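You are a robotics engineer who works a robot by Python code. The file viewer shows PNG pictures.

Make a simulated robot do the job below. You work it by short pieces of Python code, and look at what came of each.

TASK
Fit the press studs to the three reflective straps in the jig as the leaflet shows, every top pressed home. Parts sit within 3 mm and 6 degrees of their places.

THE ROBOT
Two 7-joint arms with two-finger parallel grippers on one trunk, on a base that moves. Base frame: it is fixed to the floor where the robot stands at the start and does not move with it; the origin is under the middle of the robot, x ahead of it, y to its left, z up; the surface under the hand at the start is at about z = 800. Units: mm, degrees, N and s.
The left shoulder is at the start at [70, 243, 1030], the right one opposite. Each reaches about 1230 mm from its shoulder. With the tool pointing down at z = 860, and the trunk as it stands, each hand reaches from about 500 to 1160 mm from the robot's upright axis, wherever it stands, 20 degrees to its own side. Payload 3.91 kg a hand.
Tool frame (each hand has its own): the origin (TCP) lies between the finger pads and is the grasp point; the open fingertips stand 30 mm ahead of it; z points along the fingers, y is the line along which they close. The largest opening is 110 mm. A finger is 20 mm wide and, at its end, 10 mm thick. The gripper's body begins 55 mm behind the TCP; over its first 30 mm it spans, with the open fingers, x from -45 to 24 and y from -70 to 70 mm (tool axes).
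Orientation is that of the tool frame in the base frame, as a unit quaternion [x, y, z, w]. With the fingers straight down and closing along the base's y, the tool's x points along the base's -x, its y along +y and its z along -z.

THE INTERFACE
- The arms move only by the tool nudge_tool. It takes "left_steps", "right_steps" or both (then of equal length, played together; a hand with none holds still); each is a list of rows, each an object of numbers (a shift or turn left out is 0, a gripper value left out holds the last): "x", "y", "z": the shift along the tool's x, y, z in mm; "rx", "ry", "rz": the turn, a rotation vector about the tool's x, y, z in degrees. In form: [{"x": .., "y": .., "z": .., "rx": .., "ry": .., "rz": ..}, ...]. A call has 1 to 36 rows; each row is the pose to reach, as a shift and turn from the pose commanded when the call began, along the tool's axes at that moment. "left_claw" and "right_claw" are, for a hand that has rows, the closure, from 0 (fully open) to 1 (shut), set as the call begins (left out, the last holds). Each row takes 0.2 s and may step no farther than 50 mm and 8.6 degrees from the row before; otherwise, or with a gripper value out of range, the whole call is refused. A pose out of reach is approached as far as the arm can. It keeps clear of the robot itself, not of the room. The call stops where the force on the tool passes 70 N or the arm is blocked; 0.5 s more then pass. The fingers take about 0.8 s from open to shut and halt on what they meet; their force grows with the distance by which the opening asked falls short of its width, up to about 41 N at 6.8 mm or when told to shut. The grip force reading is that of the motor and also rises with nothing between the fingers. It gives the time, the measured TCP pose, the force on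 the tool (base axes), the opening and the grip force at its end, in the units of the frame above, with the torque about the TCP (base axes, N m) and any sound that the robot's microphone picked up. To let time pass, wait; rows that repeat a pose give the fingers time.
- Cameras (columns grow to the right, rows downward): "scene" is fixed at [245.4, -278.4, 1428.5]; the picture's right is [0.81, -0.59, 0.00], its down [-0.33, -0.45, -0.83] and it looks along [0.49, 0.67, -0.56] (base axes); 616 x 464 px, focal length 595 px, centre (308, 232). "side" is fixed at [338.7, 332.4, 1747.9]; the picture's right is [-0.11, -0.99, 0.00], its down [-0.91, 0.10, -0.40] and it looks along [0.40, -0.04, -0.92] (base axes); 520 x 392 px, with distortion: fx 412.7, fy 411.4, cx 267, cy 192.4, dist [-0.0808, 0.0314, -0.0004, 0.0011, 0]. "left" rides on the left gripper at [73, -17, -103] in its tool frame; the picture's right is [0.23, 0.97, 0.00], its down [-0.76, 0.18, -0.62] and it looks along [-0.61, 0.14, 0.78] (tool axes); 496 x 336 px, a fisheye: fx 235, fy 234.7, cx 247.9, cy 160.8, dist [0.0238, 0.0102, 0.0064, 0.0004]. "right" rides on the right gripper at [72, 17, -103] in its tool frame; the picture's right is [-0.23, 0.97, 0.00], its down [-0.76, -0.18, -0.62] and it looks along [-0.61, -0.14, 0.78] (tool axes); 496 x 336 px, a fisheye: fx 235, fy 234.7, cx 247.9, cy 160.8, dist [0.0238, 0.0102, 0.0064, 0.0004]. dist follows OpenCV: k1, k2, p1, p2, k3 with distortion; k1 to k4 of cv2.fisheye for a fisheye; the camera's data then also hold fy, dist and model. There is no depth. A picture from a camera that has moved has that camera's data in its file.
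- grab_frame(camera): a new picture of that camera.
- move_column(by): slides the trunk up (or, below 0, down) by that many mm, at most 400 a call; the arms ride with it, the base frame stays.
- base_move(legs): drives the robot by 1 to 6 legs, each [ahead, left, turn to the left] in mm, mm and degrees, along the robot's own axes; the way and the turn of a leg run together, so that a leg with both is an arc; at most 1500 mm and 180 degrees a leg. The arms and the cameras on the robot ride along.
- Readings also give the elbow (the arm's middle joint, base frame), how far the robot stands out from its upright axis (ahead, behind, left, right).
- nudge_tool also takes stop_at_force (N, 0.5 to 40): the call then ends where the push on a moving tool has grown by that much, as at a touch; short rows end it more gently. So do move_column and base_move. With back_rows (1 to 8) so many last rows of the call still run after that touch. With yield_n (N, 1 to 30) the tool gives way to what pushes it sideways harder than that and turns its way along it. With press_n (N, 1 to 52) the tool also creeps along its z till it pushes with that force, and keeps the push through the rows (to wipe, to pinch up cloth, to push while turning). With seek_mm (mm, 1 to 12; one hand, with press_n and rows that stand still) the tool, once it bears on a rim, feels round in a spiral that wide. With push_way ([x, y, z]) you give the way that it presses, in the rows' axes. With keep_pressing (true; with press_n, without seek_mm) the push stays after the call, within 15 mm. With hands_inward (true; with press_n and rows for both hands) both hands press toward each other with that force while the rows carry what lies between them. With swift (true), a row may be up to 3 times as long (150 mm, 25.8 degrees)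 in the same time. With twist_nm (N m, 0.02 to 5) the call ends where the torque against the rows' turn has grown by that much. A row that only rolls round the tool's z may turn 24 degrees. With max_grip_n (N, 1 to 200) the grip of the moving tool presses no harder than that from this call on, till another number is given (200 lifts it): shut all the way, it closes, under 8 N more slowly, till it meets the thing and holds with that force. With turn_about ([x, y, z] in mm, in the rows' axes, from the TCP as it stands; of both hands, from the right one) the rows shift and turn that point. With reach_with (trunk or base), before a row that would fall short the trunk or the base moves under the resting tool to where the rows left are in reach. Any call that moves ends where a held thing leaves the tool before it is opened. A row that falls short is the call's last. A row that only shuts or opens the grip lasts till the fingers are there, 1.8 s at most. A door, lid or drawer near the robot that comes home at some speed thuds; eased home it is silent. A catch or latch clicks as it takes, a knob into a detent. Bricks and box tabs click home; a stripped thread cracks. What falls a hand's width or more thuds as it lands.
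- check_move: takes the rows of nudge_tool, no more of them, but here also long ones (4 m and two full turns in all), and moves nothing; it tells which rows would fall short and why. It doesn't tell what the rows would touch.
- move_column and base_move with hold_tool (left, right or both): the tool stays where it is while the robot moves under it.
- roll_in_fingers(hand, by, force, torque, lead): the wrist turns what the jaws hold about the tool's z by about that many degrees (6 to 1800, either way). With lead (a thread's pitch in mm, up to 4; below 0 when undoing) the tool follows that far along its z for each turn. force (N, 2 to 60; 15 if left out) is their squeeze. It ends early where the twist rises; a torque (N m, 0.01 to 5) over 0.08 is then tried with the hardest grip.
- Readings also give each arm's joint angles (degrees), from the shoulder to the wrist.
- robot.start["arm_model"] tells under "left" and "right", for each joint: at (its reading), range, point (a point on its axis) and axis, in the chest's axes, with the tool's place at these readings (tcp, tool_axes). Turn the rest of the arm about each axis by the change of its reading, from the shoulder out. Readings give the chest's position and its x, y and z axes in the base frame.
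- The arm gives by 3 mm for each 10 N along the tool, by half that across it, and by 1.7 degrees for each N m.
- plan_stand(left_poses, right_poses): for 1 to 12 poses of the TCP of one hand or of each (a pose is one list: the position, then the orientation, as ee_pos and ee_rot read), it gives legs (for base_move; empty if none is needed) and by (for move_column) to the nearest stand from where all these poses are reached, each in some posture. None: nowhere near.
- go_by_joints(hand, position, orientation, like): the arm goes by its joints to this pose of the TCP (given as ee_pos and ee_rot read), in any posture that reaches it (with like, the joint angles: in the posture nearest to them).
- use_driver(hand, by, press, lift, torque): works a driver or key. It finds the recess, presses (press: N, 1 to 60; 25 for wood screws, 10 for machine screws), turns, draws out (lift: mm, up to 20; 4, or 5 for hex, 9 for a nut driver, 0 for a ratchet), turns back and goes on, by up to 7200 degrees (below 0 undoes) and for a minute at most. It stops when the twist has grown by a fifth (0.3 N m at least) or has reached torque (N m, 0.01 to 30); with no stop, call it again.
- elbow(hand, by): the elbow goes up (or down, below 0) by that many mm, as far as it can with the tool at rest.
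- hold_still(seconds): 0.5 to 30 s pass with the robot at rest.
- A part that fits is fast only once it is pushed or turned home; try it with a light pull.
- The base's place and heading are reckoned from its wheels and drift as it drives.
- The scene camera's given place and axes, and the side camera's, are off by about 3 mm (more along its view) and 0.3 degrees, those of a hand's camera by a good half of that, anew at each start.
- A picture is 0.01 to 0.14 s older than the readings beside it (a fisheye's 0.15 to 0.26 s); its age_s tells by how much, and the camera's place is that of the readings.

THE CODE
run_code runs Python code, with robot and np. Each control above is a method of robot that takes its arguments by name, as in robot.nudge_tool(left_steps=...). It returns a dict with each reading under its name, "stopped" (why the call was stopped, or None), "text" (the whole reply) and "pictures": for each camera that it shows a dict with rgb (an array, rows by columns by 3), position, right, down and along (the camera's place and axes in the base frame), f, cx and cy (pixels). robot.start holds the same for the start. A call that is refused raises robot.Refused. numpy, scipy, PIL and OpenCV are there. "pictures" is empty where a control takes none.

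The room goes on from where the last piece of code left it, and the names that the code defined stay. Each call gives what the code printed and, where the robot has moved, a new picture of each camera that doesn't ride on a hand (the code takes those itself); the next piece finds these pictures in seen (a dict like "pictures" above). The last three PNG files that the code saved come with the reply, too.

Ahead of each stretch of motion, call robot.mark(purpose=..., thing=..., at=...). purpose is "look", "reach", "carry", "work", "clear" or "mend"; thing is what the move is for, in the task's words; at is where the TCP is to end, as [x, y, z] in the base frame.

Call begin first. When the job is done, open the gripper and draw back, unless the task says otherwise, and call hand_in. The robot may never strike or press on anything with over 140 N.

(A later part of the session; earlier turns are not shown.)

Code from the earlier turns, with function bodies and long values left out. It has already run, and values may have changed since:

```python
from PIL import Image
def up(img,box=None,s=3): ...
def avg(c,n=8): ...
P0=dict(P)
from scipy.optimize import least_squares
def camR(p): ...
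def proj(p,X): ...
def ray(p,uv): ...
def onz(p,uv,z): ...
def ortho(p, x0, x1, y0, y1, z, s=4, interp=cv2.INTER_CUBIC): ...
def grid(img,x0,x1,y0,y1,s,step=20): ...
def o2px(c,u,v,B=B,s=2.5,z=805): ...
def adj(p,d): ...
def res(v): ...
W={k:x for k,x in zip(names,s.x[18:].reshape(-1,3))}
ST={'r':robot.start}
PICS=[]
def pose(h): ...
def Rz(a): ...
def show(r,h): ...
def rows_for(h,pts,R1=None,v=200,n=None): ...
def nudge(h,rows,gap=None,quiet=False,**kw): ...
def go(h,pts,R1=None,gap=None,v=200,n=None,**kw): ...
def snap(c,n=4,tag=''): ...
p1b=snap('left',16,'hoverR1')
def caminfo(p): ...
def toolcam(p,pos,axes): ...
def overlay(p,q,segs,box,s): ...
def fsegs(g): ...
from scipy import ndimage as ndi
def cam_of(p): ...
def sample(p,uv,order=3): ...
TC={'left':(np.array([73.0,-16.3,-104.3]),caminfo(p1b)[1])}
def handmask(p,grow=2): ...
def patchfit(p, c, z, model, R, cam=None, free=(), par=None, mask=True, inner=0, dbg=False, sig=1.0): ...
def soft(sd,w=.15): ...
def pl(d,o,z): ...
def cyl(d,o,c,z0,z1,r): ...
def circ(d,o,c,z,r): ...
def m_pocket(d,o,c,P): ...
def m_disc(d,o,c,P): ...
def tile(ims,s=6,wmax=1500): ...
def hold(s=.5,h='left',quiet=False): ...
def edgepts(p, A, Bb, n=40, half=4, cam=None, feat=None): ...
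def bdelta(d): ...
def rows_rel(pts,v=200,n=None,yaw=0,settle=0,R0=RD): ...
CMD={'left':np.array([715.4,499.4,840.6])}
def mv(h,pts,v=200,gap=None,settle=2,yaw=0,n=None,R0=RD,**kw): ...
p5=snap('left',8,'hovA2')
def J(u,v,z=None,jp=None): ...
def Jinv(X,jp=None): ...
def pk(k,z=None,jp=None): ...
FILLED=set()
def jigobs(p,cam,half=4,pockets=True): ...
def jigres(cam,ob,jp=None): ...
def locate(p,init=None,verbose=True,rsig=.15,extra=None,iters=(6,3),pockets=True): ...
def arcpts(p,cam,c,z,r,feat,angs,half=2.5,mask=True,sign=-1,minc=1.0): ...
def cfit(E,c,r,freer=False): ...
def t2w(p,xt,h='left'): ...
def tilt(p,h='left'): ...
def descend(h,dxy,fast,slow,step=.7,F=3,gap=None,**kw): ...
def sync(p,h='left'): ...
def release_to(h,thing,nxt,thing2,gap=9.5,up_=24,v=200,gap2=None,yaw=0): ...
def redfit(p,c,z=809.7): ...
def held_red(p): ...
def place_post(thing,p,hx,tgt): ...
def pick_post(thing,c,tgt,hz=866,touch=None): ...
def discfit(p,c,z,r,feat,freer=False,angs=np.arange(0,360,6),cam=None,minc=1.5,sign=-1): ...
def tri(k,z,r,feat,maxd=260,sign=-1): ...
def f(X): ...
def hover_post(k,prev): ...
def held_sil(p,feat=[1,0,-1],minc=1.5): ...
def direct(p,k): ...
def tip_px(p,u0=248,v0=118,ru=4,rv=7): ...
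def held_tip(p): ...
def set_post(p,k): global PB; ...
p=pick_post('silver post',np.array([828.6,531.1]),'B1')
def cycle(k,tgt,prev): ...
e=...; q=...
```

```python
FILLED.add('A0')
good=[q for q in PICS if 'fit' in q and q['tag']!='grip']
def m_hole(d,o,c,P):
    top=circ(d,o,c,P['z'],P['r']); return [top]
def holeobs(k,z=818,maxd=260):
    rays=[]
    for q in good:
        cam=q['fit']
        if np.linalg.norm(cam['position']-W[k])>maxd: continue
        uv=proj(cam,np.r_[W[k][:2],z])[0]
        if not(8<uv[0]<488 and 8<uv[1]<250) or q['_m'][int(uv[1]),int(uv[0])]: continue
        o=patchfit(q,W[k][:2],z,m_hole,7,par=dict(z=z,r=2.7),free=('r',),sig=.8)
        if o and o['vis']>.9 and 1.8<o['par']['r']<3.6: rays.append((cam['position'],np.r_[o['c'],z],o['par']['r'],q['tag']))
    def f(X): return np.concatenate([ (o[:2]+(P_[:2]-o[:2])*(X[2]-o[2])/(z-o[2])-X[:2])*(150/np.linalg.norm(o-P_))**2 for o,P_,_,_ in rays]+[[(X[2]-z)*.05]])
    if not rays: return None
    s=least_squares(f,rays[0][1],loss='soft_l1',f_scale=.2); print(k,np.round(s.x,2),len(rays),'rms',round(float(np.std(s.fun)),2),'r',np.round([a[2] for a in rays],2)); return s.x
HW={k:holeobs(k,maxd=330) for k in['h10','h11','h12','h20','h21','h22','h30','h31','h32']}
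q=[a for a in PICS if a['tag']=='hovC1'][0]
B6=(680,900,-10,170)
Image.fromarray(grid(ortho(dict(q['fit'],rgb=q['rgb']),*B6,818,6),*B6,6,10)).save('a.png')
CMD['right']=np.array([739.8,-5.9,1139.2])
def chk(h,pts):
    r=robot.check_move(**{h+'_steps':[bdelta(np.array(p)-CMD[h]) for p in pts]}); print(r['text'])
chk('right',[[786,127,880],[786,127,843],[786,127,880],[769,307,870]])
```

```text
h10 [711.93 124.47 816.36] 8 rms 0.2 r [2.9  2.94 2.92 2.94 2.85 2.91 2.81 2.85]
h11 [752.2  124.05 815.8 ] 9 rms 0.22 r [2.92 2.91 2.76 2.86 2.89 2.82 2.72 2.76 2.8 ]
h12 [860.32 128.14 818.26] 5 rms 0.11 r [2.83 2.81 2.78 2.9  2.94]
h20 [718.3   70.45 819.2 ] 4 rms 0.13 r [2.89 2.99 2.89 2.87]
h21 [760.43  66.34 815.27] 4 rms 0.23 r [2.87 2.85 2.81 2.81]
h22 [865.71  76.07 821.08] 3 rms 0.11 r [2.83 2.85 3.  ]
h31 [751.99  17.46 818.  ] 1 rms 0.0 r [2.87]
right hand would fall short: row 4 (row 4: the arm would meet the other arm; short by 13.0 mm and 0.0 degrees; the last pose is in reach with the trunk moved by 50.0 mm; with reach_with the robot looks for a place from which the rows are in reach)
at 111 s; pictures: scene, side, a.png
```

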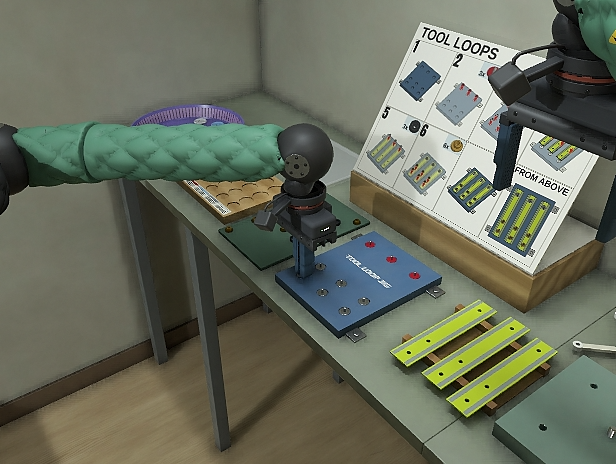

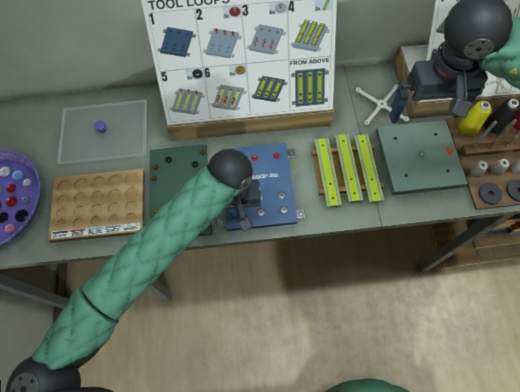

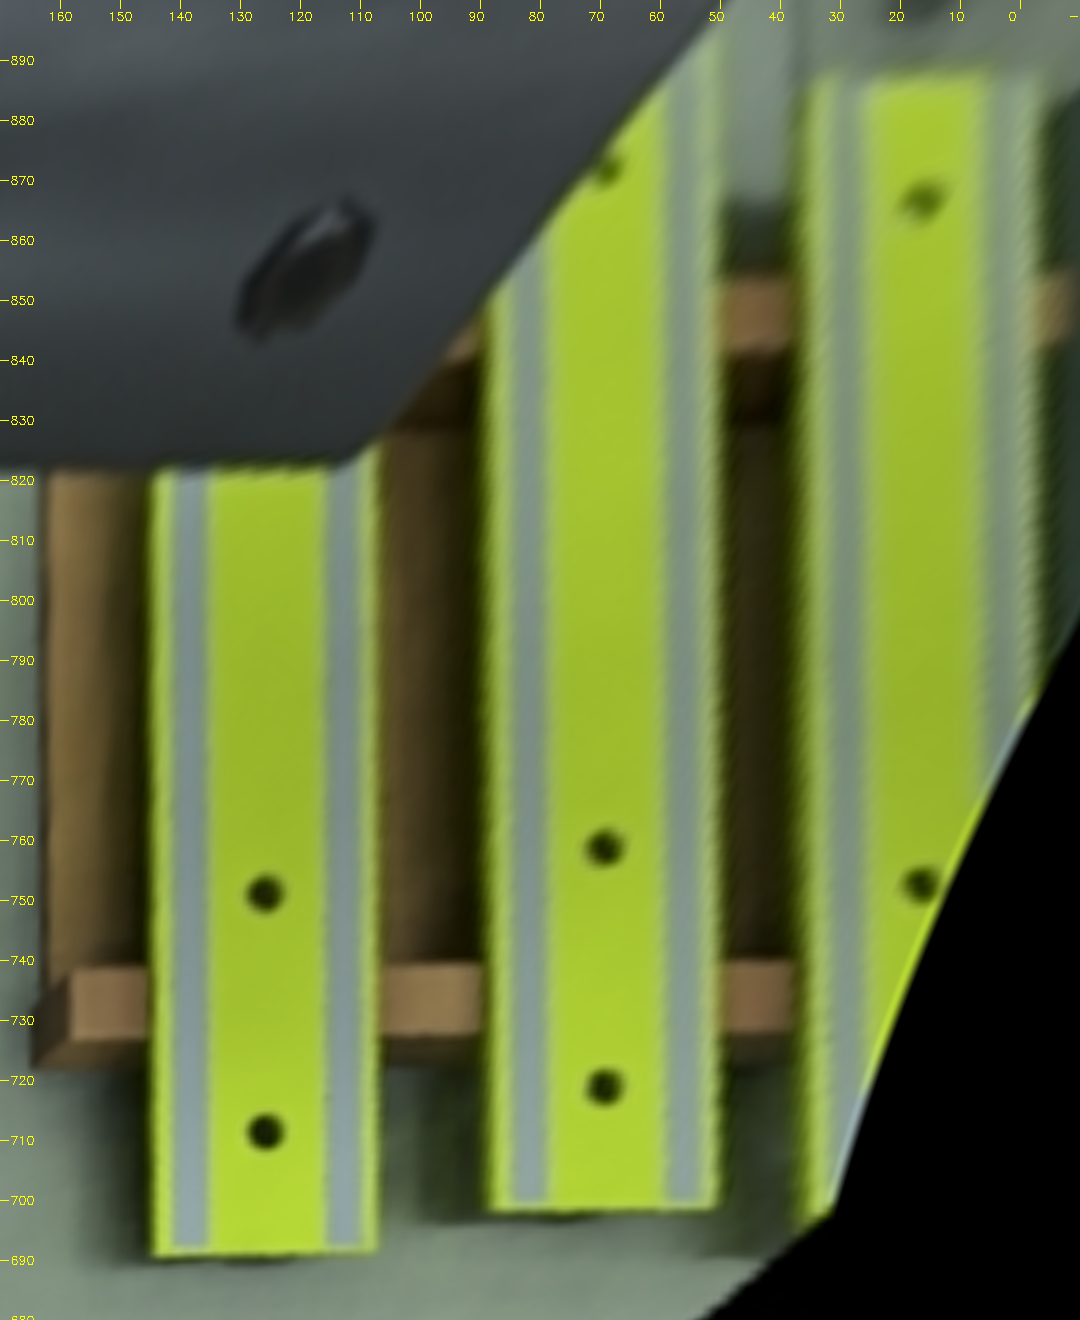

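```python
c=CMD['left'].copy()
robot.mark(purpose='clear',thing='silver post',at=[860,560,890])
nudge('left',[dict(x=0)],gap=27,quiet=True)
robot.mark(purpose='reach',thing='reflective strap',at=[786,127.5,874])
L=rows_rel([[0,0,35],np.array([850,545,895])-c,np.array([862,560,890])-c],n=12,settle=2)
Rr=rows_rel([np.array([786,127.5,930])-CMD['right'],np.array([786,127.5,874])-CMD['right']],n=12,settle=2)
r=robot.nudge_tool(left_steps=L,right_steps=Rr,right_claw=1-47/110); ST['r']=r; show(r,'left'); show(r,'right')
CMD['left']=np.array([862,560,890.]); CMD['right']=np.array([786,127.5,874.])
TC['right']=(np.array([72,17,-103.]),caminfo(P0['right'])[1])
pr=snap('right',8,'hovT1'); pl_=snap('left',8,'park')
print(caminfo(pr)[0],pr['position']-CMD['right'])
up(pr['rgb'],s=3).save('a.png'); up(pl_['rgb'],s=2).save('b.png')
```

```text
t 115.2 left [861.0, 560.9, 892.1] rot [ 0.23  0.   -0.11] F [0.2, 0.7, 0.4] gap 26.6 grip 0.1 stop None {}
t 115.2 right [785.0, 127.0, 874.3] rot [-0.23  0.23  0.11] F [-0.7, -0.4, 0.9] gap 47.2 grip 0.1 stop None {}
[  71.68263036   16.12782445 -103.67909039] [-72.3  15.9 104.2]
at 115 s; pictures: scene, side, a.png, b.png
```

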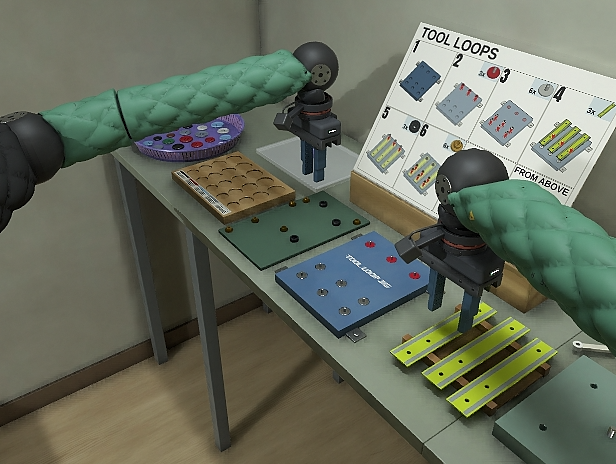

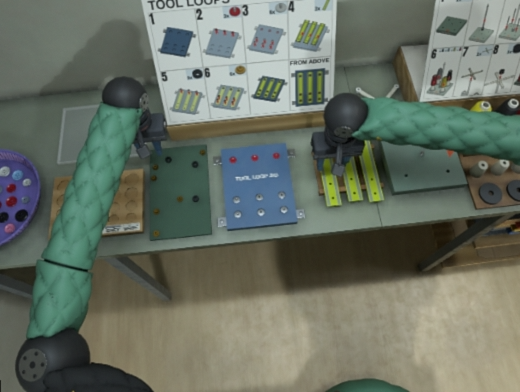

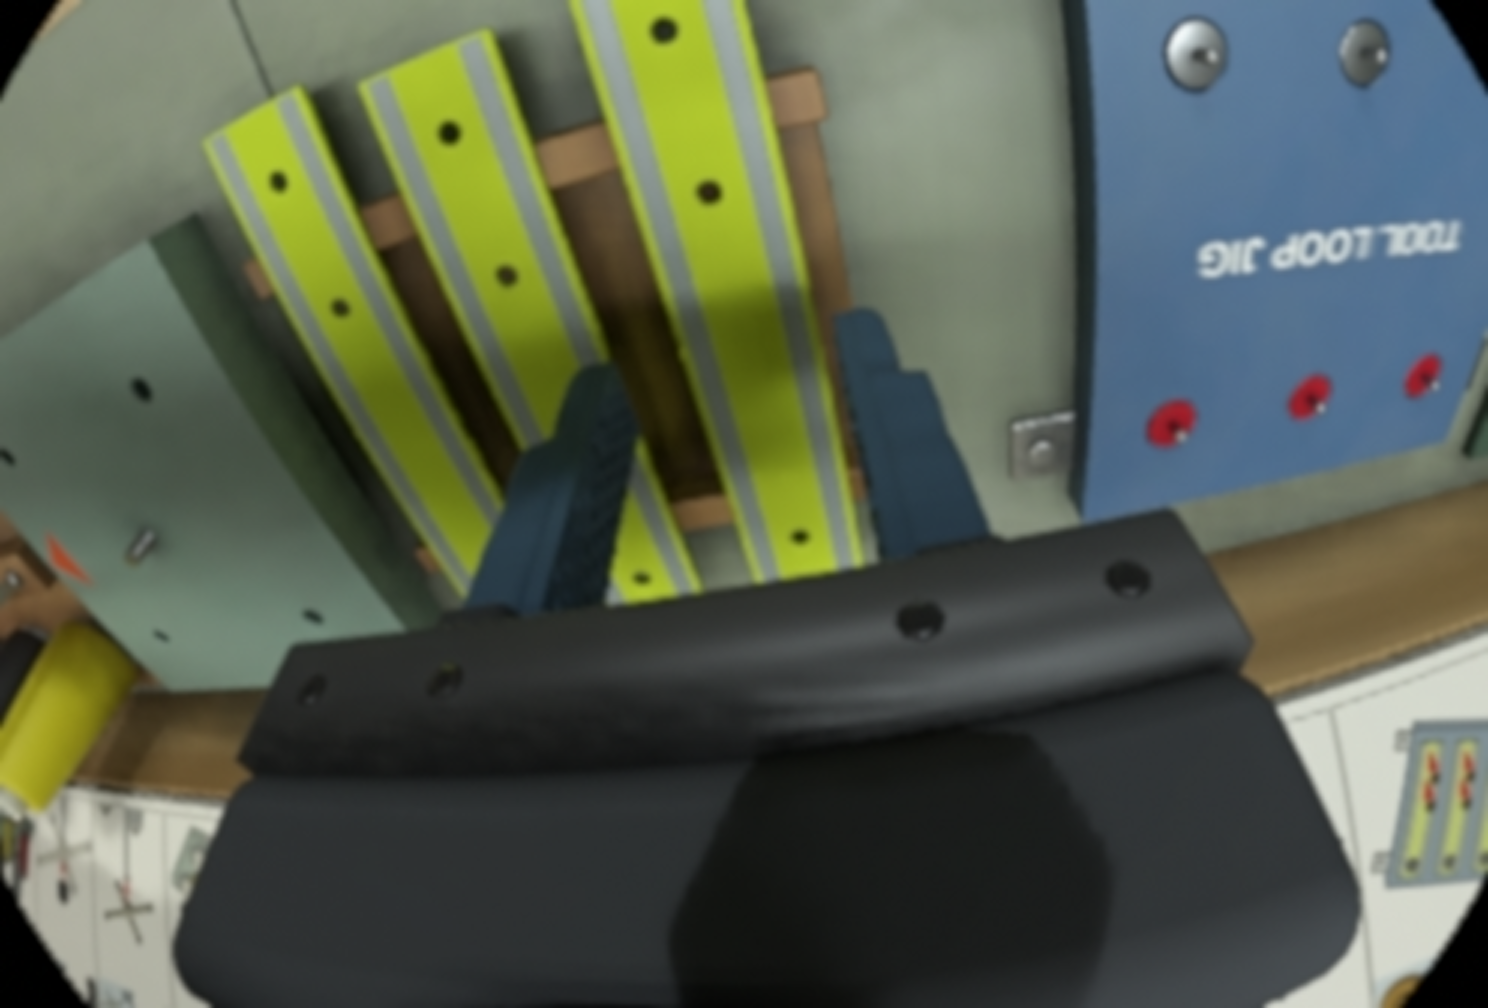

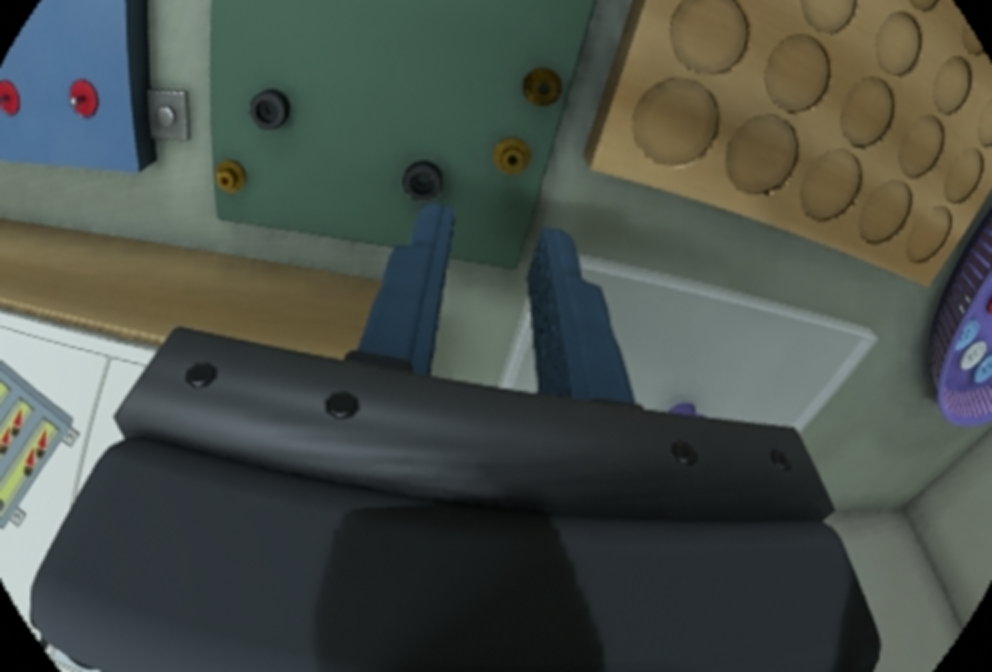

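```python
sc=avg('scene',8); up(sc['rgb'],(400,20,616,215),6).save('c.png')
axr=np.mean([caminfo(p)[1] for p in(P0['right'],pr)],0); U,_,Vt=np.linalg.svd(axr); axr=U@Vt
TC['right']=(np.array([71.8,16.3,-103.7]),axr)
P0['right']['cam']='right'
for p in(P0['right'],pr):
    q=toolcam(p,*TC['right']); g=p['gap']; pp=dict(p); pp['_m']=np.zeros(p['rgb'].shape[:2],bool)
    for sg in(-1,1):
        e=edgepts(pp,[10,sg*(g/2+2),30],[10,sg*(g/2+7),30],6,3,q,feat=[0,-1,1]); X=onz(q,e,30)
        e2=edgepts(pp,[10,sg*(g/2+10),8],[10,sg*(g/2+10),22],6,4,q,feat=[0,-1,1]); d=ray(q,e2); Y=q['position']+d*((10-q['position'][0])/d[:,0])[:,None]
        print(g,sg,'tip x',np.round(X[:,0],2),'outer y',np.round(Y[:,1]-sg*g/2,2))
overlay(pr,toolcam(pr,*TC['right']),fsegs(47.2),np.array((150,80,340,210)),7).save('a.png')
locate(pr); print(t2w(pr,[0,0,0],'right'),tilt(pr,'right'))
for z in(819,):
  for s_ in'123':
    cs=[]
    for j in'012':
        k='h'+s_+j; uv=proj(pr['fit'],np.r_[W[k][:2],z])[0]
        if pr['_m'][int(uv[1]),int(uv[0])]: continue
        o=patchfit(pr,W[k][:2],z,m_hole,7,par=dict(z=z,r=2.7),free=('r',),sig=.8); cs.append(o['c']); print(k,np.round(o['c'],2),round(o['par']['r'],2))
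    print('  spacing',[round(float(np.linalg.norm(c-cs[0])),2) for c in cs[1:]])
B6=(680,900,-10,170)
Image.fromarray(grid(ortho(dict(pr['fit'],rgb=pr['rgb']),*B6,819,5),*B6,5,10)).save('b.png')
```

```text
110.1 -1 tip x [10.6   8.32] outer y [-10.08 -10.3  -10.5  -10.61 -10.62 -10.53]
110.1 1 tip x [ 9.06 10.13] outer y [ 7.73  8.2   7.82  9.5  10.14]
47.2 -1 tip x [10.28 11.88  8.28  8.31  8.38  8.42] outer y [-11.88 -12.09 -12.17 -12.19 -12.07 -11.68]
47.2 1 tip x [] outer y [ 8.46  8.13  8.48  9.54  9.46 10.23]
hovT1 corr [-3.31  2.96  1.76  0.06 -0.03  0.14] rms 0.23 [('bk', 38), ('lf', 9), ('rt', 47)]
[782.06878328 130.0304361  876.17414276] [-0.21  0.11  0.28]
h10 [711.56 127.72] 2.87
h11 [750.07 127.99] 2.87
h12 [859.34 128.62] 2.79
  spacing [38.51, 147.78]
h20 [718.73  73.54] 2.8
h21 [757.16  73.76] 2.86
  spacing [38.43]
h30 [712.56  23.02] 2.79
h31 [750.96  23.25] 2.84
  spacing [38.4]
at 115 s; pictures: c.png, a.png, b.png
```

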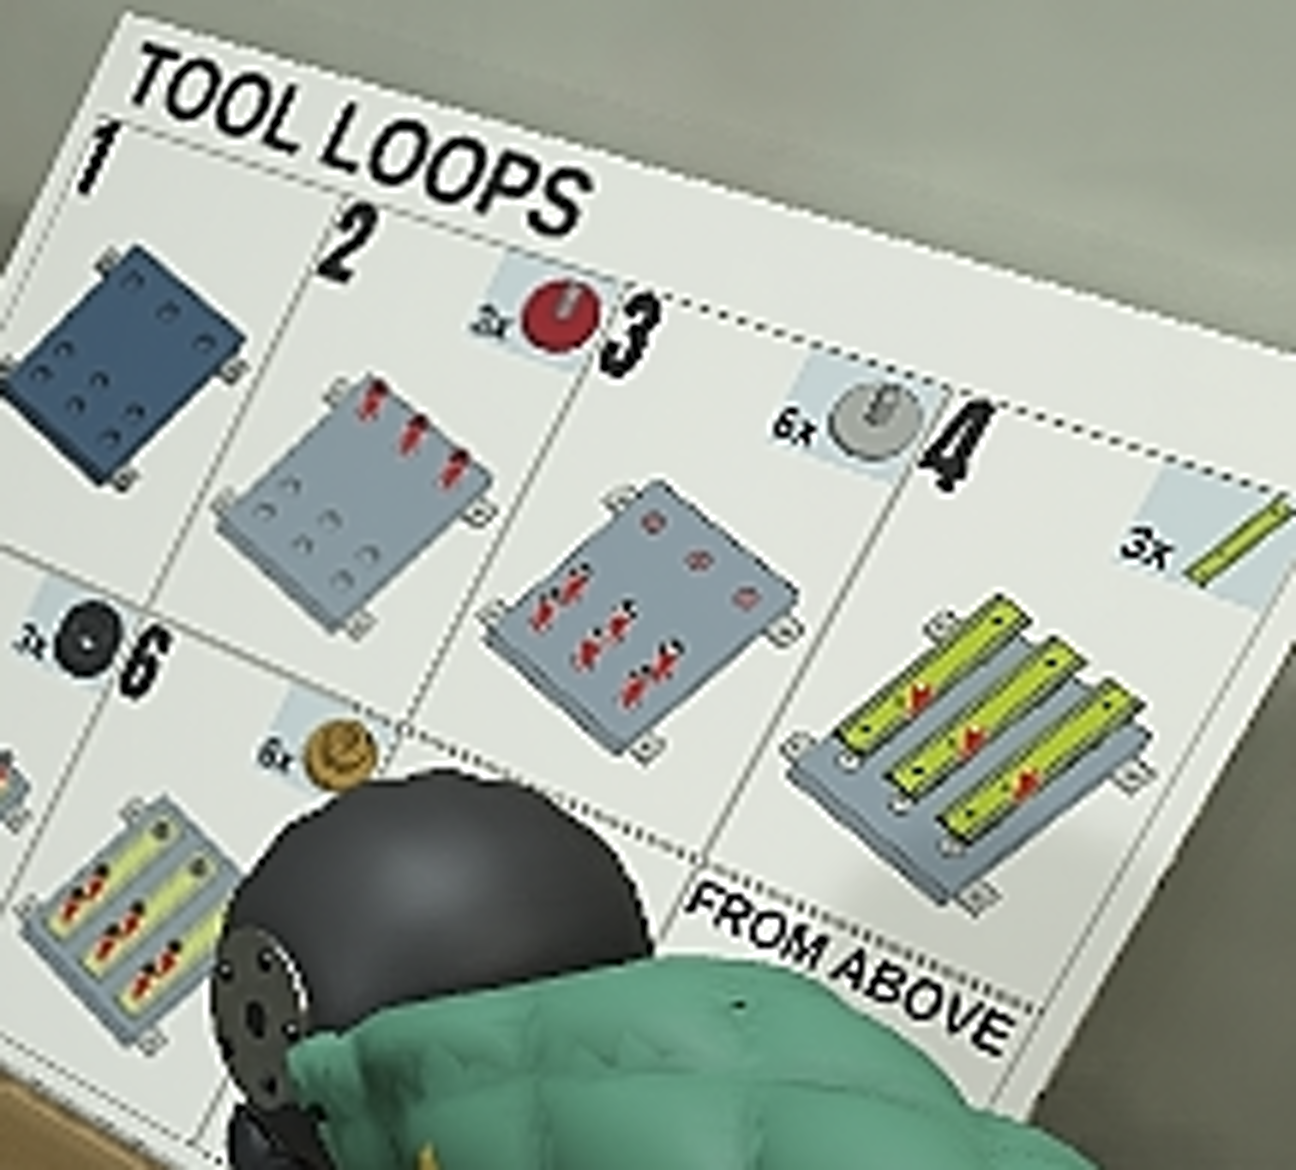

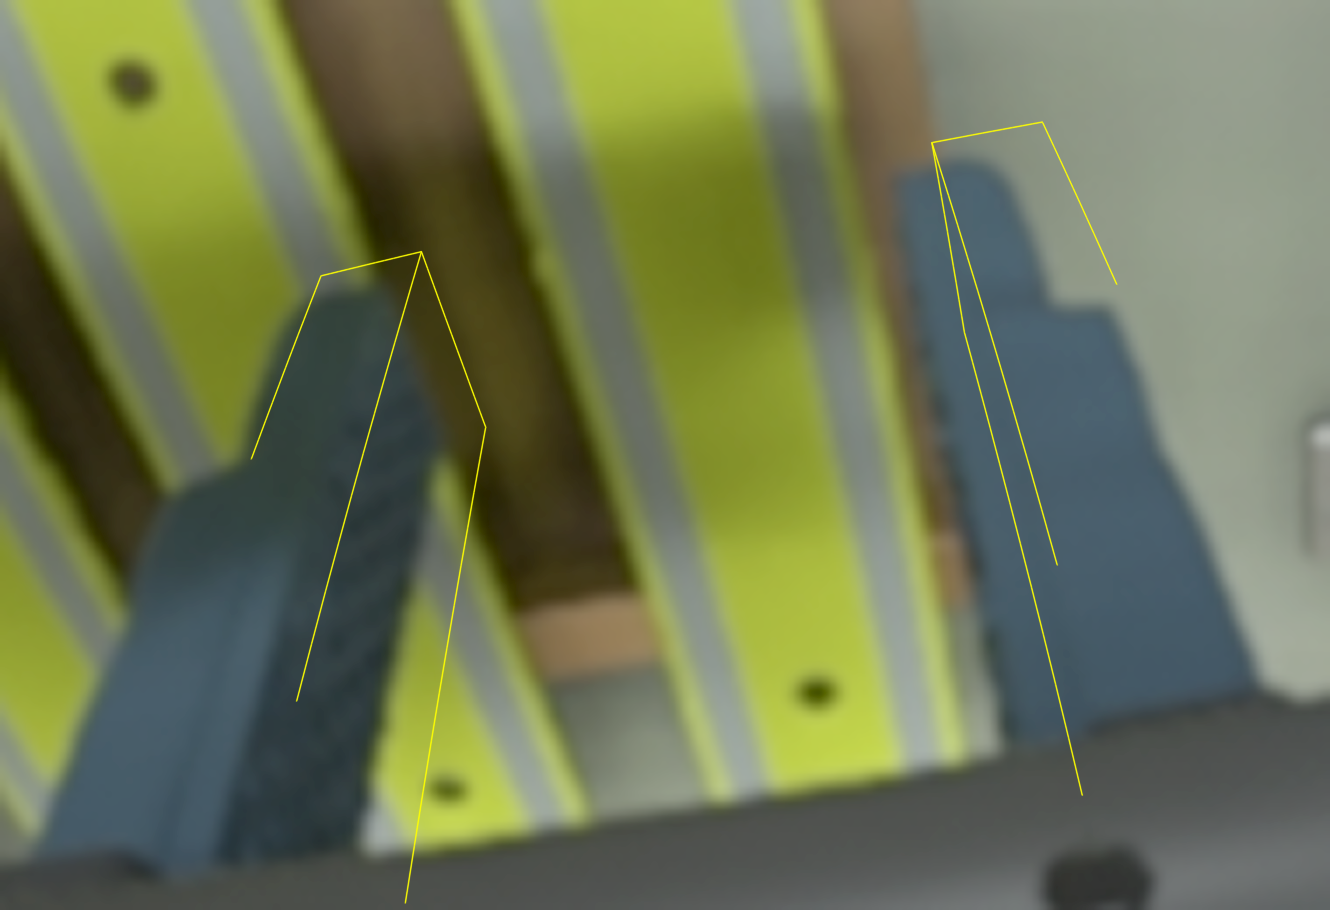

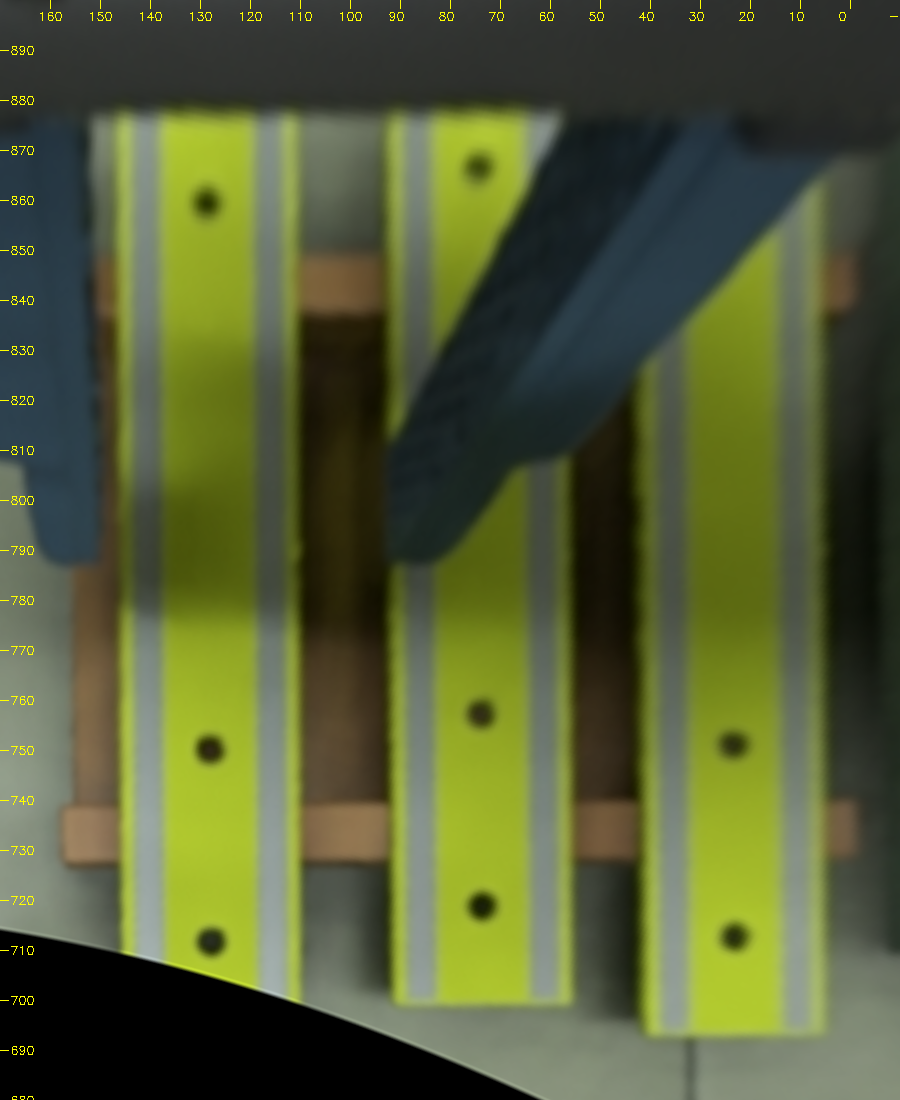

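```python
def darkc(p,uv,R=12):
    u,v=int(uv[0]),int(uv[1]); g=p['rgb'][v-R:v+R+1,u-R:u+R+1].astype(float).mean(2); vv,uu=np.mgrid[-R:R+1,-R:R+1]
    ring=(np.hypot(uu,vv)>R-2)&(np.hypot(uu,vv)<=R); A=np.c_[np.ones(ring.sum()),uu[ring],vv[ring]]; co=np.linalg.lstsq(A,g[ring],rcond=None)[0]
    bg=co[0]+co[1]*uu+co[2]*vv; m=ndi.binary_fill_holes((g<bg*.72)&(np.hypot(uu,vv)<R-1)); return np.array([u+uu[m].mean(),v+vv[m].mean()])
sl=np.array([darkc(p5,np.array(a)/3-.33) for a in[(301,562),(513,607),(1026,679),(1171,690)]])
sr=np.array([darkc(pr,np.array(a)/3-.33) for a in[(313,689),(445,680),(920,620),(1127,579)]])
ql=toolcam(p5,*TC['left']); d=ray(ql,sl); S3=ql['position']+d*((24-ql['position'][0])/d[:,0])[:,None]; print(np.round(S3,2))
qr=toolcam(pr,*TC['right']); d=ray(qr,sr); print(np.round(qr['position']+d*((24-qr['position'][0])/d[:,0])[:,None],2))
def fingerobs(p,q):
    g=p['gap']; pp=dict(p); pp['_m']=np.zeros(p['rgb'].shape[:2],bool); out=[]
    for sg in(-1,1):
        e=edgepts(pp,[10.2,sg*(g/2+2),30],[10.2,sg*(g/2+6),30],6,3,q,feat=[-1,0,1]); X=onz(q,e,30)
        e2=edgepts(pp,[10,sg*(g/2+10.8),8],[10,sg*(g/2+10.8),22],6,3,q,feat=[-1,0,1]); d=ray(q,e2); Y=q['position']+d*((10-q['position'][0])/d[:,0])[:,None]
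        print(g,sg,'tip x',np.round(np.median(X[:,0]),2),len(X),'outer y',np.round(np.median(Y[:,1])-sg*g/2,2),len(Y))
for p in(P0['left'],p1b,pl_): fingerobs(p,toolcam(p,*TC['left']))
print()
for pos in([75,19.3,-104.5],):
    for p in(P0['right'],pr): fingerobs(p,toolcam(p,pos,axr))
    qr=toolcam(pr,pos,axr); d=ray(qr,sr); print(np.round(qr['position']+d*((24-qr['position'][0])/d[:,0])[:,None],2))
overlay(pr,qr,fsegs(47.2),np.array((150,80,340,210)),7).save('a.png')
```

```text
[[ 24.   -45.46 -64.49]
 [ 24.   -24.82 -64.57]
 [ 24.    24.97 -64.56]
 [ 24.    45.07 -64.56]]
[[ 24.   -45.2  -64.41]
 [ 24.   -26.02 -64.88]
 [ 24.    20.35 -65.16]
 [ 24.    39.37 -65.18]]
110.1 -1 tip x 10.16 6 outer y -10.24 6
110.1 1 tip x 9.81 6 outer y 9.58 6
24.0 -1 tip x 10.29 6 outer y -11.01 6
24.0 1 tip x 10.16 3 outer y 10.35 6
26.6 -1 tip x 10.32 6 outer y -11.04 6
26.6 1 tip x 10.05 6 outer y 10.37 6

110.1 -1 tip x 10.57 6 outer y -11.45 6
numpy/_core/fromnumeric.py:3860: RuntimeWarning: Mean of empty slice.
  return _methods._mean(a, axis=axis, dtype=dtype,
numpy/_core/_methods.py:144: RuntimeWarning: invalid value encountered in scalar divide
  ret = ret.dtype.type(ret / rcount)
110.1 1 tip x 9.99 6 outer y nan 0
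47.2 -1 tip x 10.82 6 outer y -11.58 6
47.2 1 tip x 10.6 6 outer y nan 0
[[ 24.   -46.32 -62.58]
 [ 24.   -25.85 -63.08]
 [ 24.    23.62 -63.38]
 [ 24.    43.92 -63.4 ]]
at 115 s; pictures: a.png
```

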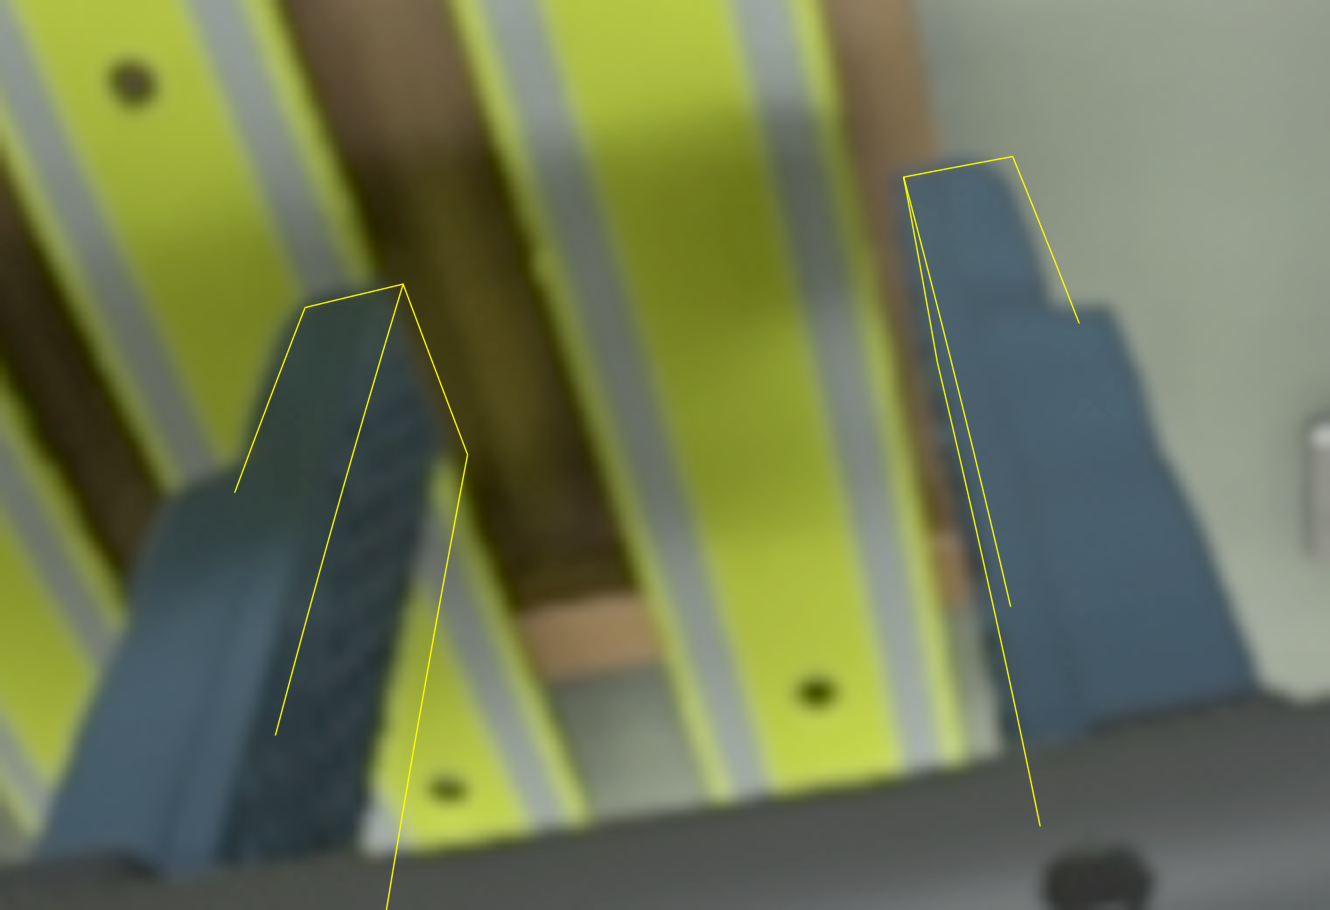

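```python
S3s=np.array([[24,y,-64.55] for y in(-45.25,-24.9,24.9,45.25)])
q0=toolcam(pr,[75,20.4,-105.9],axr); fo=[]
for p in(P0['right'],pr):
    g=p['gap']; pp=dict(p); pp['_m']=np.zeros(p['rgb'].shape[:2],bool)
    for sg in(-1,1):
        fo.append(('t',edgepts(pp,[10.2,sg*(g/2+2),30],[10.2,sg*(g/2+6),30],6,3,q0,feat=[-1,0,1]),9.8 if(g>100 and sg<0) else 10.2))
        fo.append(('o',edgepts(pp,[10,sg*(g/2+10.6),8],[10,sg*(g/2+10.6),22],6,3,q0,feat=[-1,0,1]),sg*(g/2+({1:10.24,-1:9.6} if g>100 else {1:10.85,-1:10.2})[sg])))
def f(v):
    q=adj(q0,v); r=[((proj(q,S3s)-sr)/.5).ravel(),v[3:]/.25]
    for t,e,val in fo:
        if len(e)<3: continue
        if t=='t': r.append([(np.median(onz(q,e,30)[:,0])-val)/.25])
        else:
            d=ray(q,e); Y=q['position']+d*((10-q['position'][0])/d[:,0])[:,None]; r.append([(np.median(Y[:,1])-val)/.3])
    return np.concatenate(r)
s=least_squares(f,np.zeros(6),loss='soft_l1'); print(np.round(s.x,2),np.round(s.fun,1))
q=adj(q0,s.x); TC['right']=(q['position'],camR(q)); print(q['position'])
pr.pop('_m'); locate(pr); print(t2w(pr,[0,0,0],'right'),tilt(pr,'right'))
def strap_tool(p,guess,zt,js='012'):
    # hole places in the tool frame; guess = tool xy of holes, zt = tool z of strap top
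    qt=toolcam(p,*TC['right']); out={}
    if '_m' not in p: p['_m']=handmask(p)
    for j,gs in zip('012',guess):
        if j not in js: continue
        uv=proj(qt,np.r_[gs,zt])[0]
        if not(3<uv[1]<300) or p['_m'][int(uv[1]),int(uv[0])]: continue
        o=patchfit(p,gs,zt,m_hole,7,cam=qt,par=dict(z=zt,r=2.8),free=('r',),sig=.8)
        if o: out[j]=(o['c'],o['par']['r'],o['uv'])
    return out
def w2t(p,X,h):
    cam=p['fit']; return TC[h][0]+TC[h][1].T@(camR(cam)@(np.array(X,float)-cam['position']))
for s_ in'123':
    G=[w2t(pr,np.r_[W['h'+s_+j][:2],817],'right') for j in'012']
    o=strap_tool(pr,[g[:2] for g in G],57.)
    print(s_,np.round(G[1][2],1),{j:np.round(v[0],2) for j,v in o.items()},[round(float(np.linalg.norm(v[0]-o['0'][0])),2) for v in o.values()])
```

```text
[ 0.67 -0.56 -0.42 -0.16 -0.01 -0.56] [-0.9  1.5  0.1 -0.3  0.3 -0.6 -1.7  0.3 -0.6 -0.1 -2.2 -0.2 -0.5 -0.6
 -0.3 -0.   0.   0.9 -1.5]
[  75.67099435   19.84225873 -106.31613225]
hovT1 corr [-3.31  2.96  1.76  0.06 -0.03  0.14] rms 0.23 [('bk', 38), ('lf', 9), ('rt', 47)]
[785.73510676 125.47295092 873.60585488] [-0.37  0.13 -0.27]
1 56.7 {'0': array([74.04,  2.  ]), '1': array([34.98,  2.45]), '2': array([-76.1 ,   3.59])} [0.0, 39.07, 150.15]
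2 57.0 {'0': array([ 66.53, -52.74]), '1': array([ 27.62, -52.38])} [0.0, 38.92]
3 57.4 {'0': array([  72.54, -103.64]), '1': array([  33.74, -103.28])} [0.0, 38.8]
at 115 s; pictures: none, as the robot has not moved
```

```python
CMD['right']=t2w(pr,[0,0,0],'right')
robot.mark(purpose='reach',thing='reflective strap',at=[786.5,128,841.6])
rows=[bdelta(d) for d in([.3,1,-4],[.7,2.2,-9],[.7,2.6,-14],[.7,2.6,-19],[.7,2.6,-23.5],[.7,2.6,-27],[.7,2.6,-30],[.7,2.6,-32])]
r=nudge('right',rows+[rows[-1]],stop_at_force=4); CMD['right']+=[.7,2.6,-32]
pr2=snap('right',8,'atT1')
o=strap_tool(pr2,[[75,0],[36,0],[-75,0]],25.); print(o)
up(pr2['rgb'],s=3).save('a.png')
```

```text
t 117.1 right [785.6, 127.6, 843.5] rot [-0.23  0.23  0.11] F [0.4, -0.3, -1.0] gap 47.2 grip 0.1 stop None {}
{'0': (array([74.23674165,  0.53087977]), np.float64(2.9146724009661917), array([211.74605639,  12.35945973])), '1': (array([36.00657963,  0.8950017 ]), np.float64(2.8412203666532196), array([230.49679051,  76.88601026]))}
at 117 s; pictures: scene, side, a.png
```

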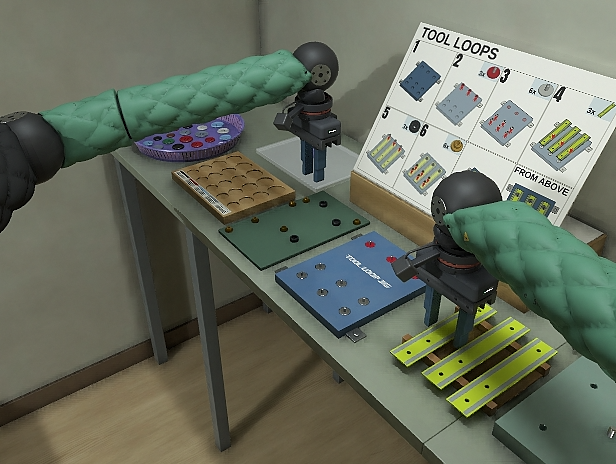

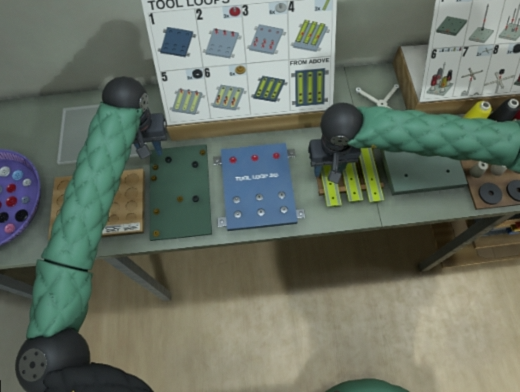

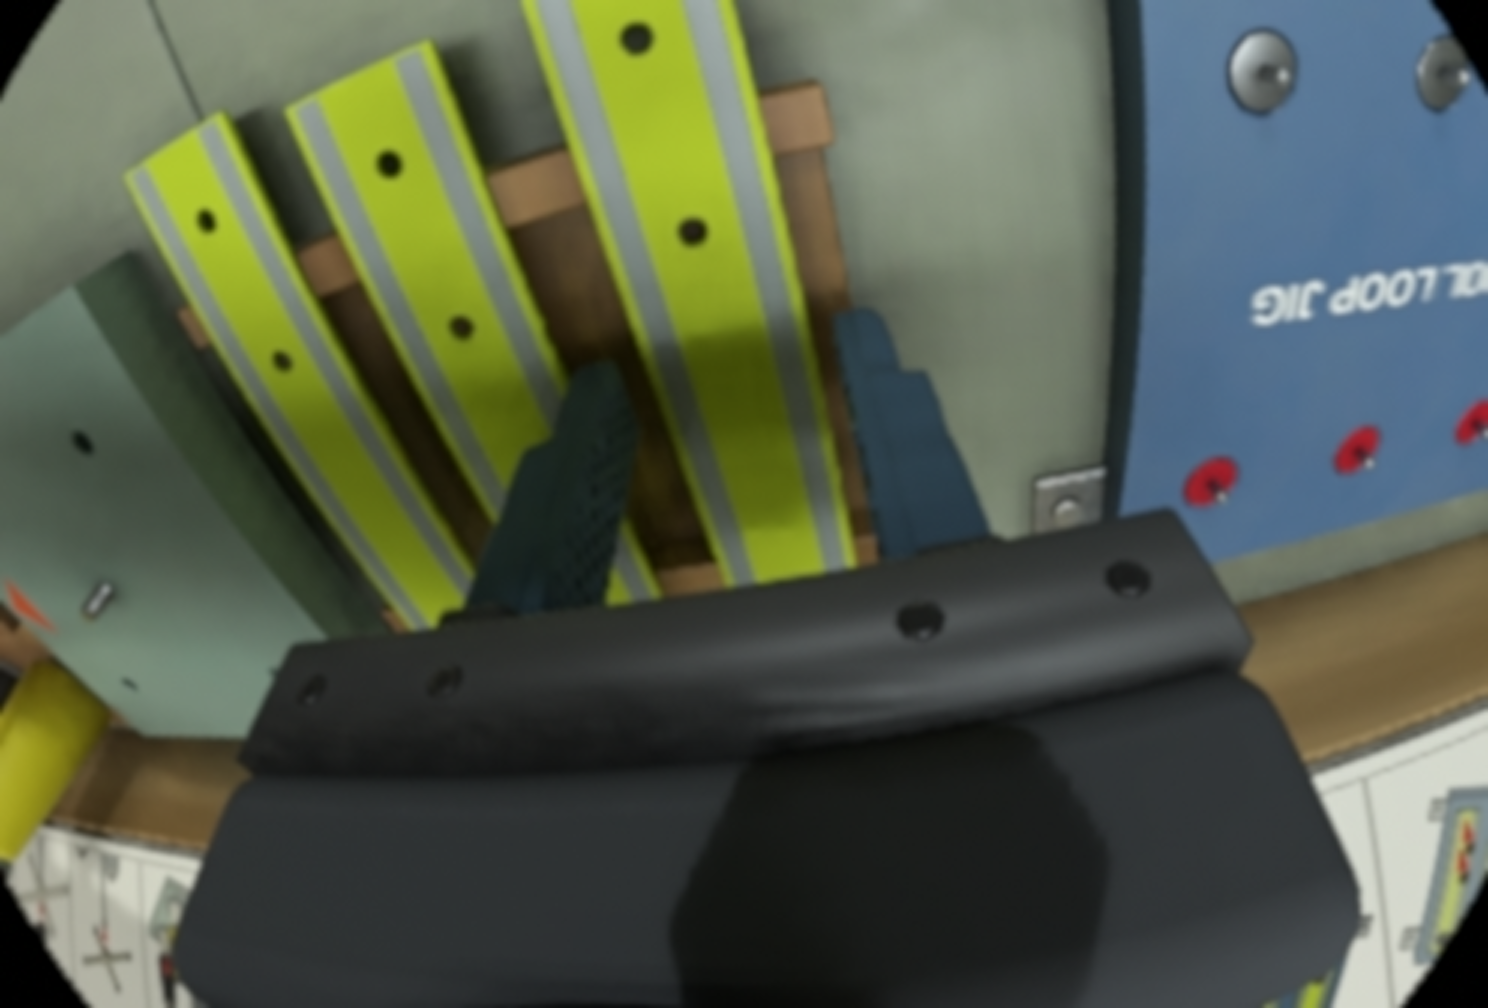

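```python
r=nudge('right',[bdelta([0,.6,-1.6])]); CMD['right']+=[0,.6,-1.6]
r=nudge('right',[dict(x=0)]*2,gap=0,max_grip_n=22)
pr3=snap('right',8,'gripT1')
o=strap_tool(pr3,[[75,0],[36,0],[-75,0]],25.); print(o)
sp=np.linalg.norm(o['0'][0]-o['1'][0]); print('z top',131.3*39/sp-106.3)
up(pr3['rgb'],s=3).save('a.png')
```

```text
t 117.6 right [785.9, 128.4, 841.0] rot [-0.23  0.23  0.11] F [0.7, -0.1, -0.7] gap 47.2 grip 0.0 stop None {}
t 119.0 right [785.9, 129.2, 841.6] rot [-0.23  0.23  0.11] F [0.1, 0.4, 0.5] gap 35.0 grip 19.6 stop None {}
{'0': (array([74.19753106, -0.68903199]), np.float64(2.9375070030404706), array([209.53534403,  13.05092581])), '1': (array([35.01282237, -0.51997329]), np.float64(2.8838451619701058), array([228.56472356,  79.00135146]))}
z top 24.379862464961164
at 119 s; pictures: scene, side, a.png
```

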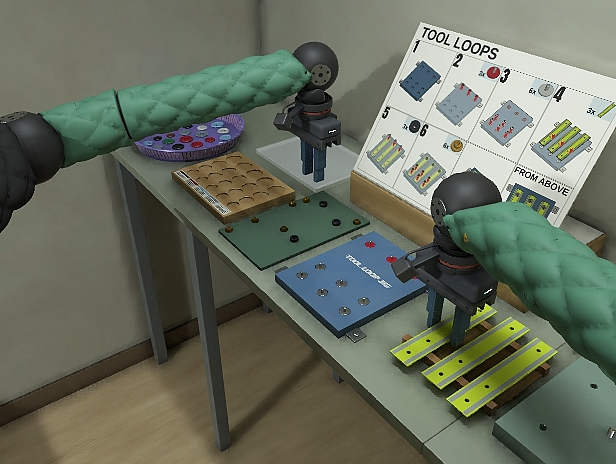

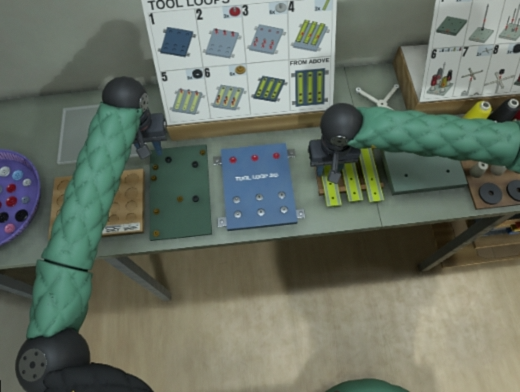

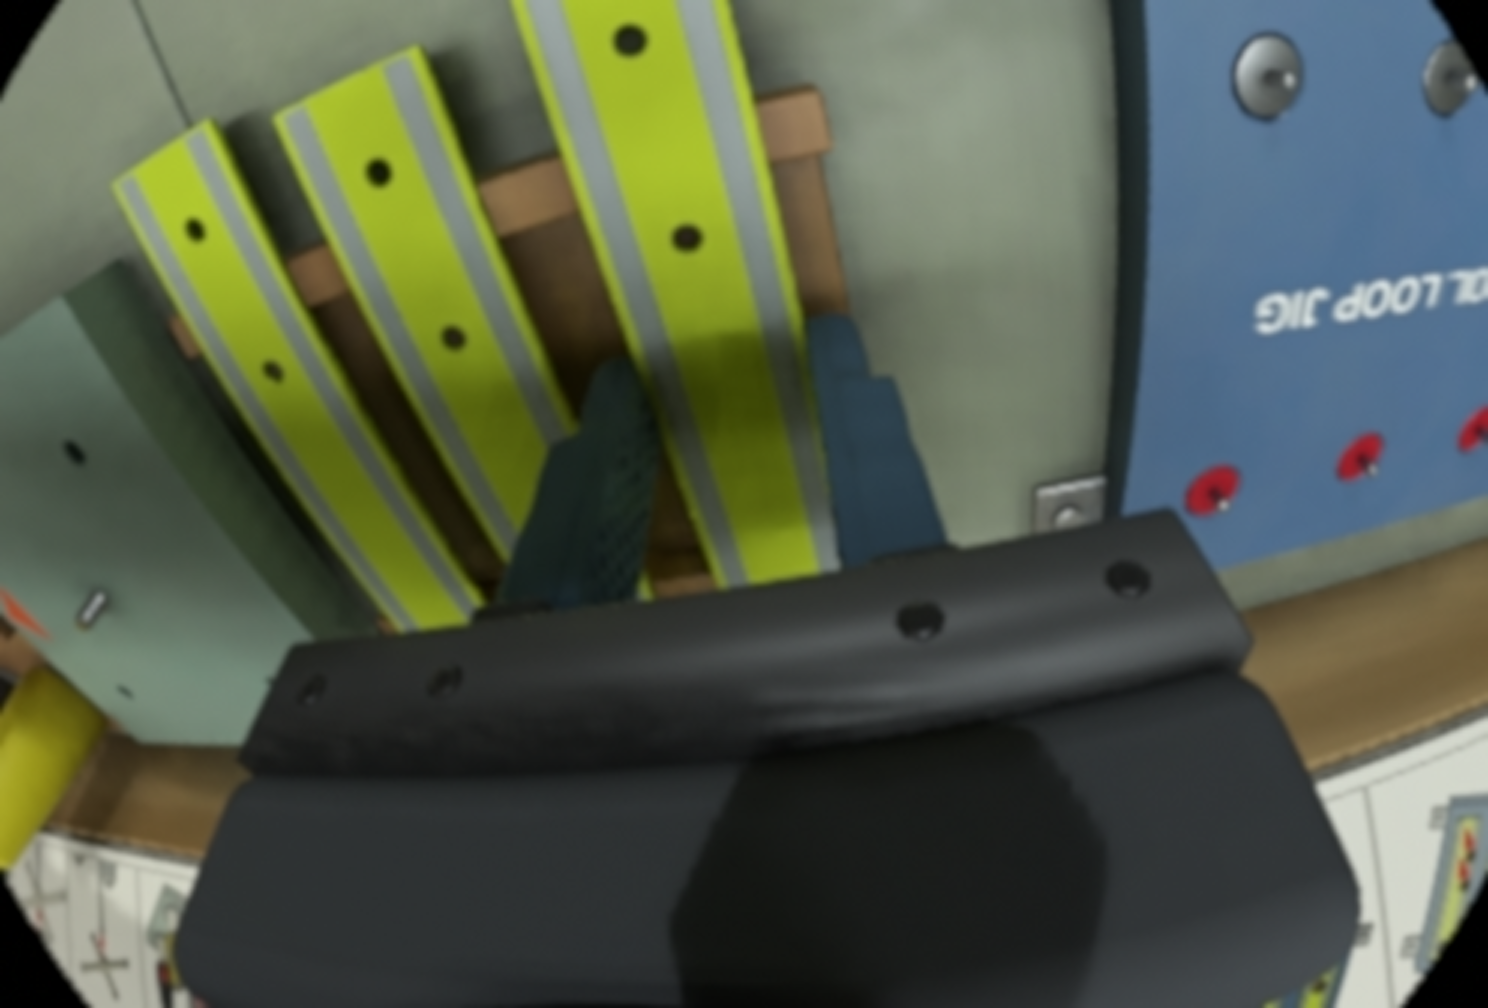

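```python
c=CMD['right'].copy(); T=pk('A0'); to=[T[0]+74.0,T[1]+.3,857.5]
robot.mark(purpose='carry',thing='reflective strap',at=[float(a) for a in to])
r=mv('right',[[c[0],c[1],876],[to[0],to[1],876],to],v=170,settle=3)
pr4=snap('right',8,'hovA'); pl2=snap('left',8,'seeA')
o=strap_tool(pr4,[[74,-.7],[35,-.5],[-75,0]],24.4); print(o)
up(pr4['rgb'],s=3).save('a.png'); up(pl2['rgb'],(0,0,160,120),6).save('b.png')
sc=avg('scene',6); up(sc['rgb'],(270,220,420,320),8).save('c.png')
```

```text
t 122.3 right [766.5, 363.8, 859.6] rot [-0.23  0.23  0.11] F [0.3, -0.1, 0.3] gap 35.2 grip 19.7 stop None {}
{'0': (array([74.2913146 , -0.96738634]), np.float64(2.800356597607879), array([208.80927023,  13.08819815])), '1': (array([35.24594789, -0.46564891]), np.float64(2.8530389042837405), array([228.47871206,  78.94175255]))}
at 122 s; pictures: scene, side, a.png, b.png, c.png
```

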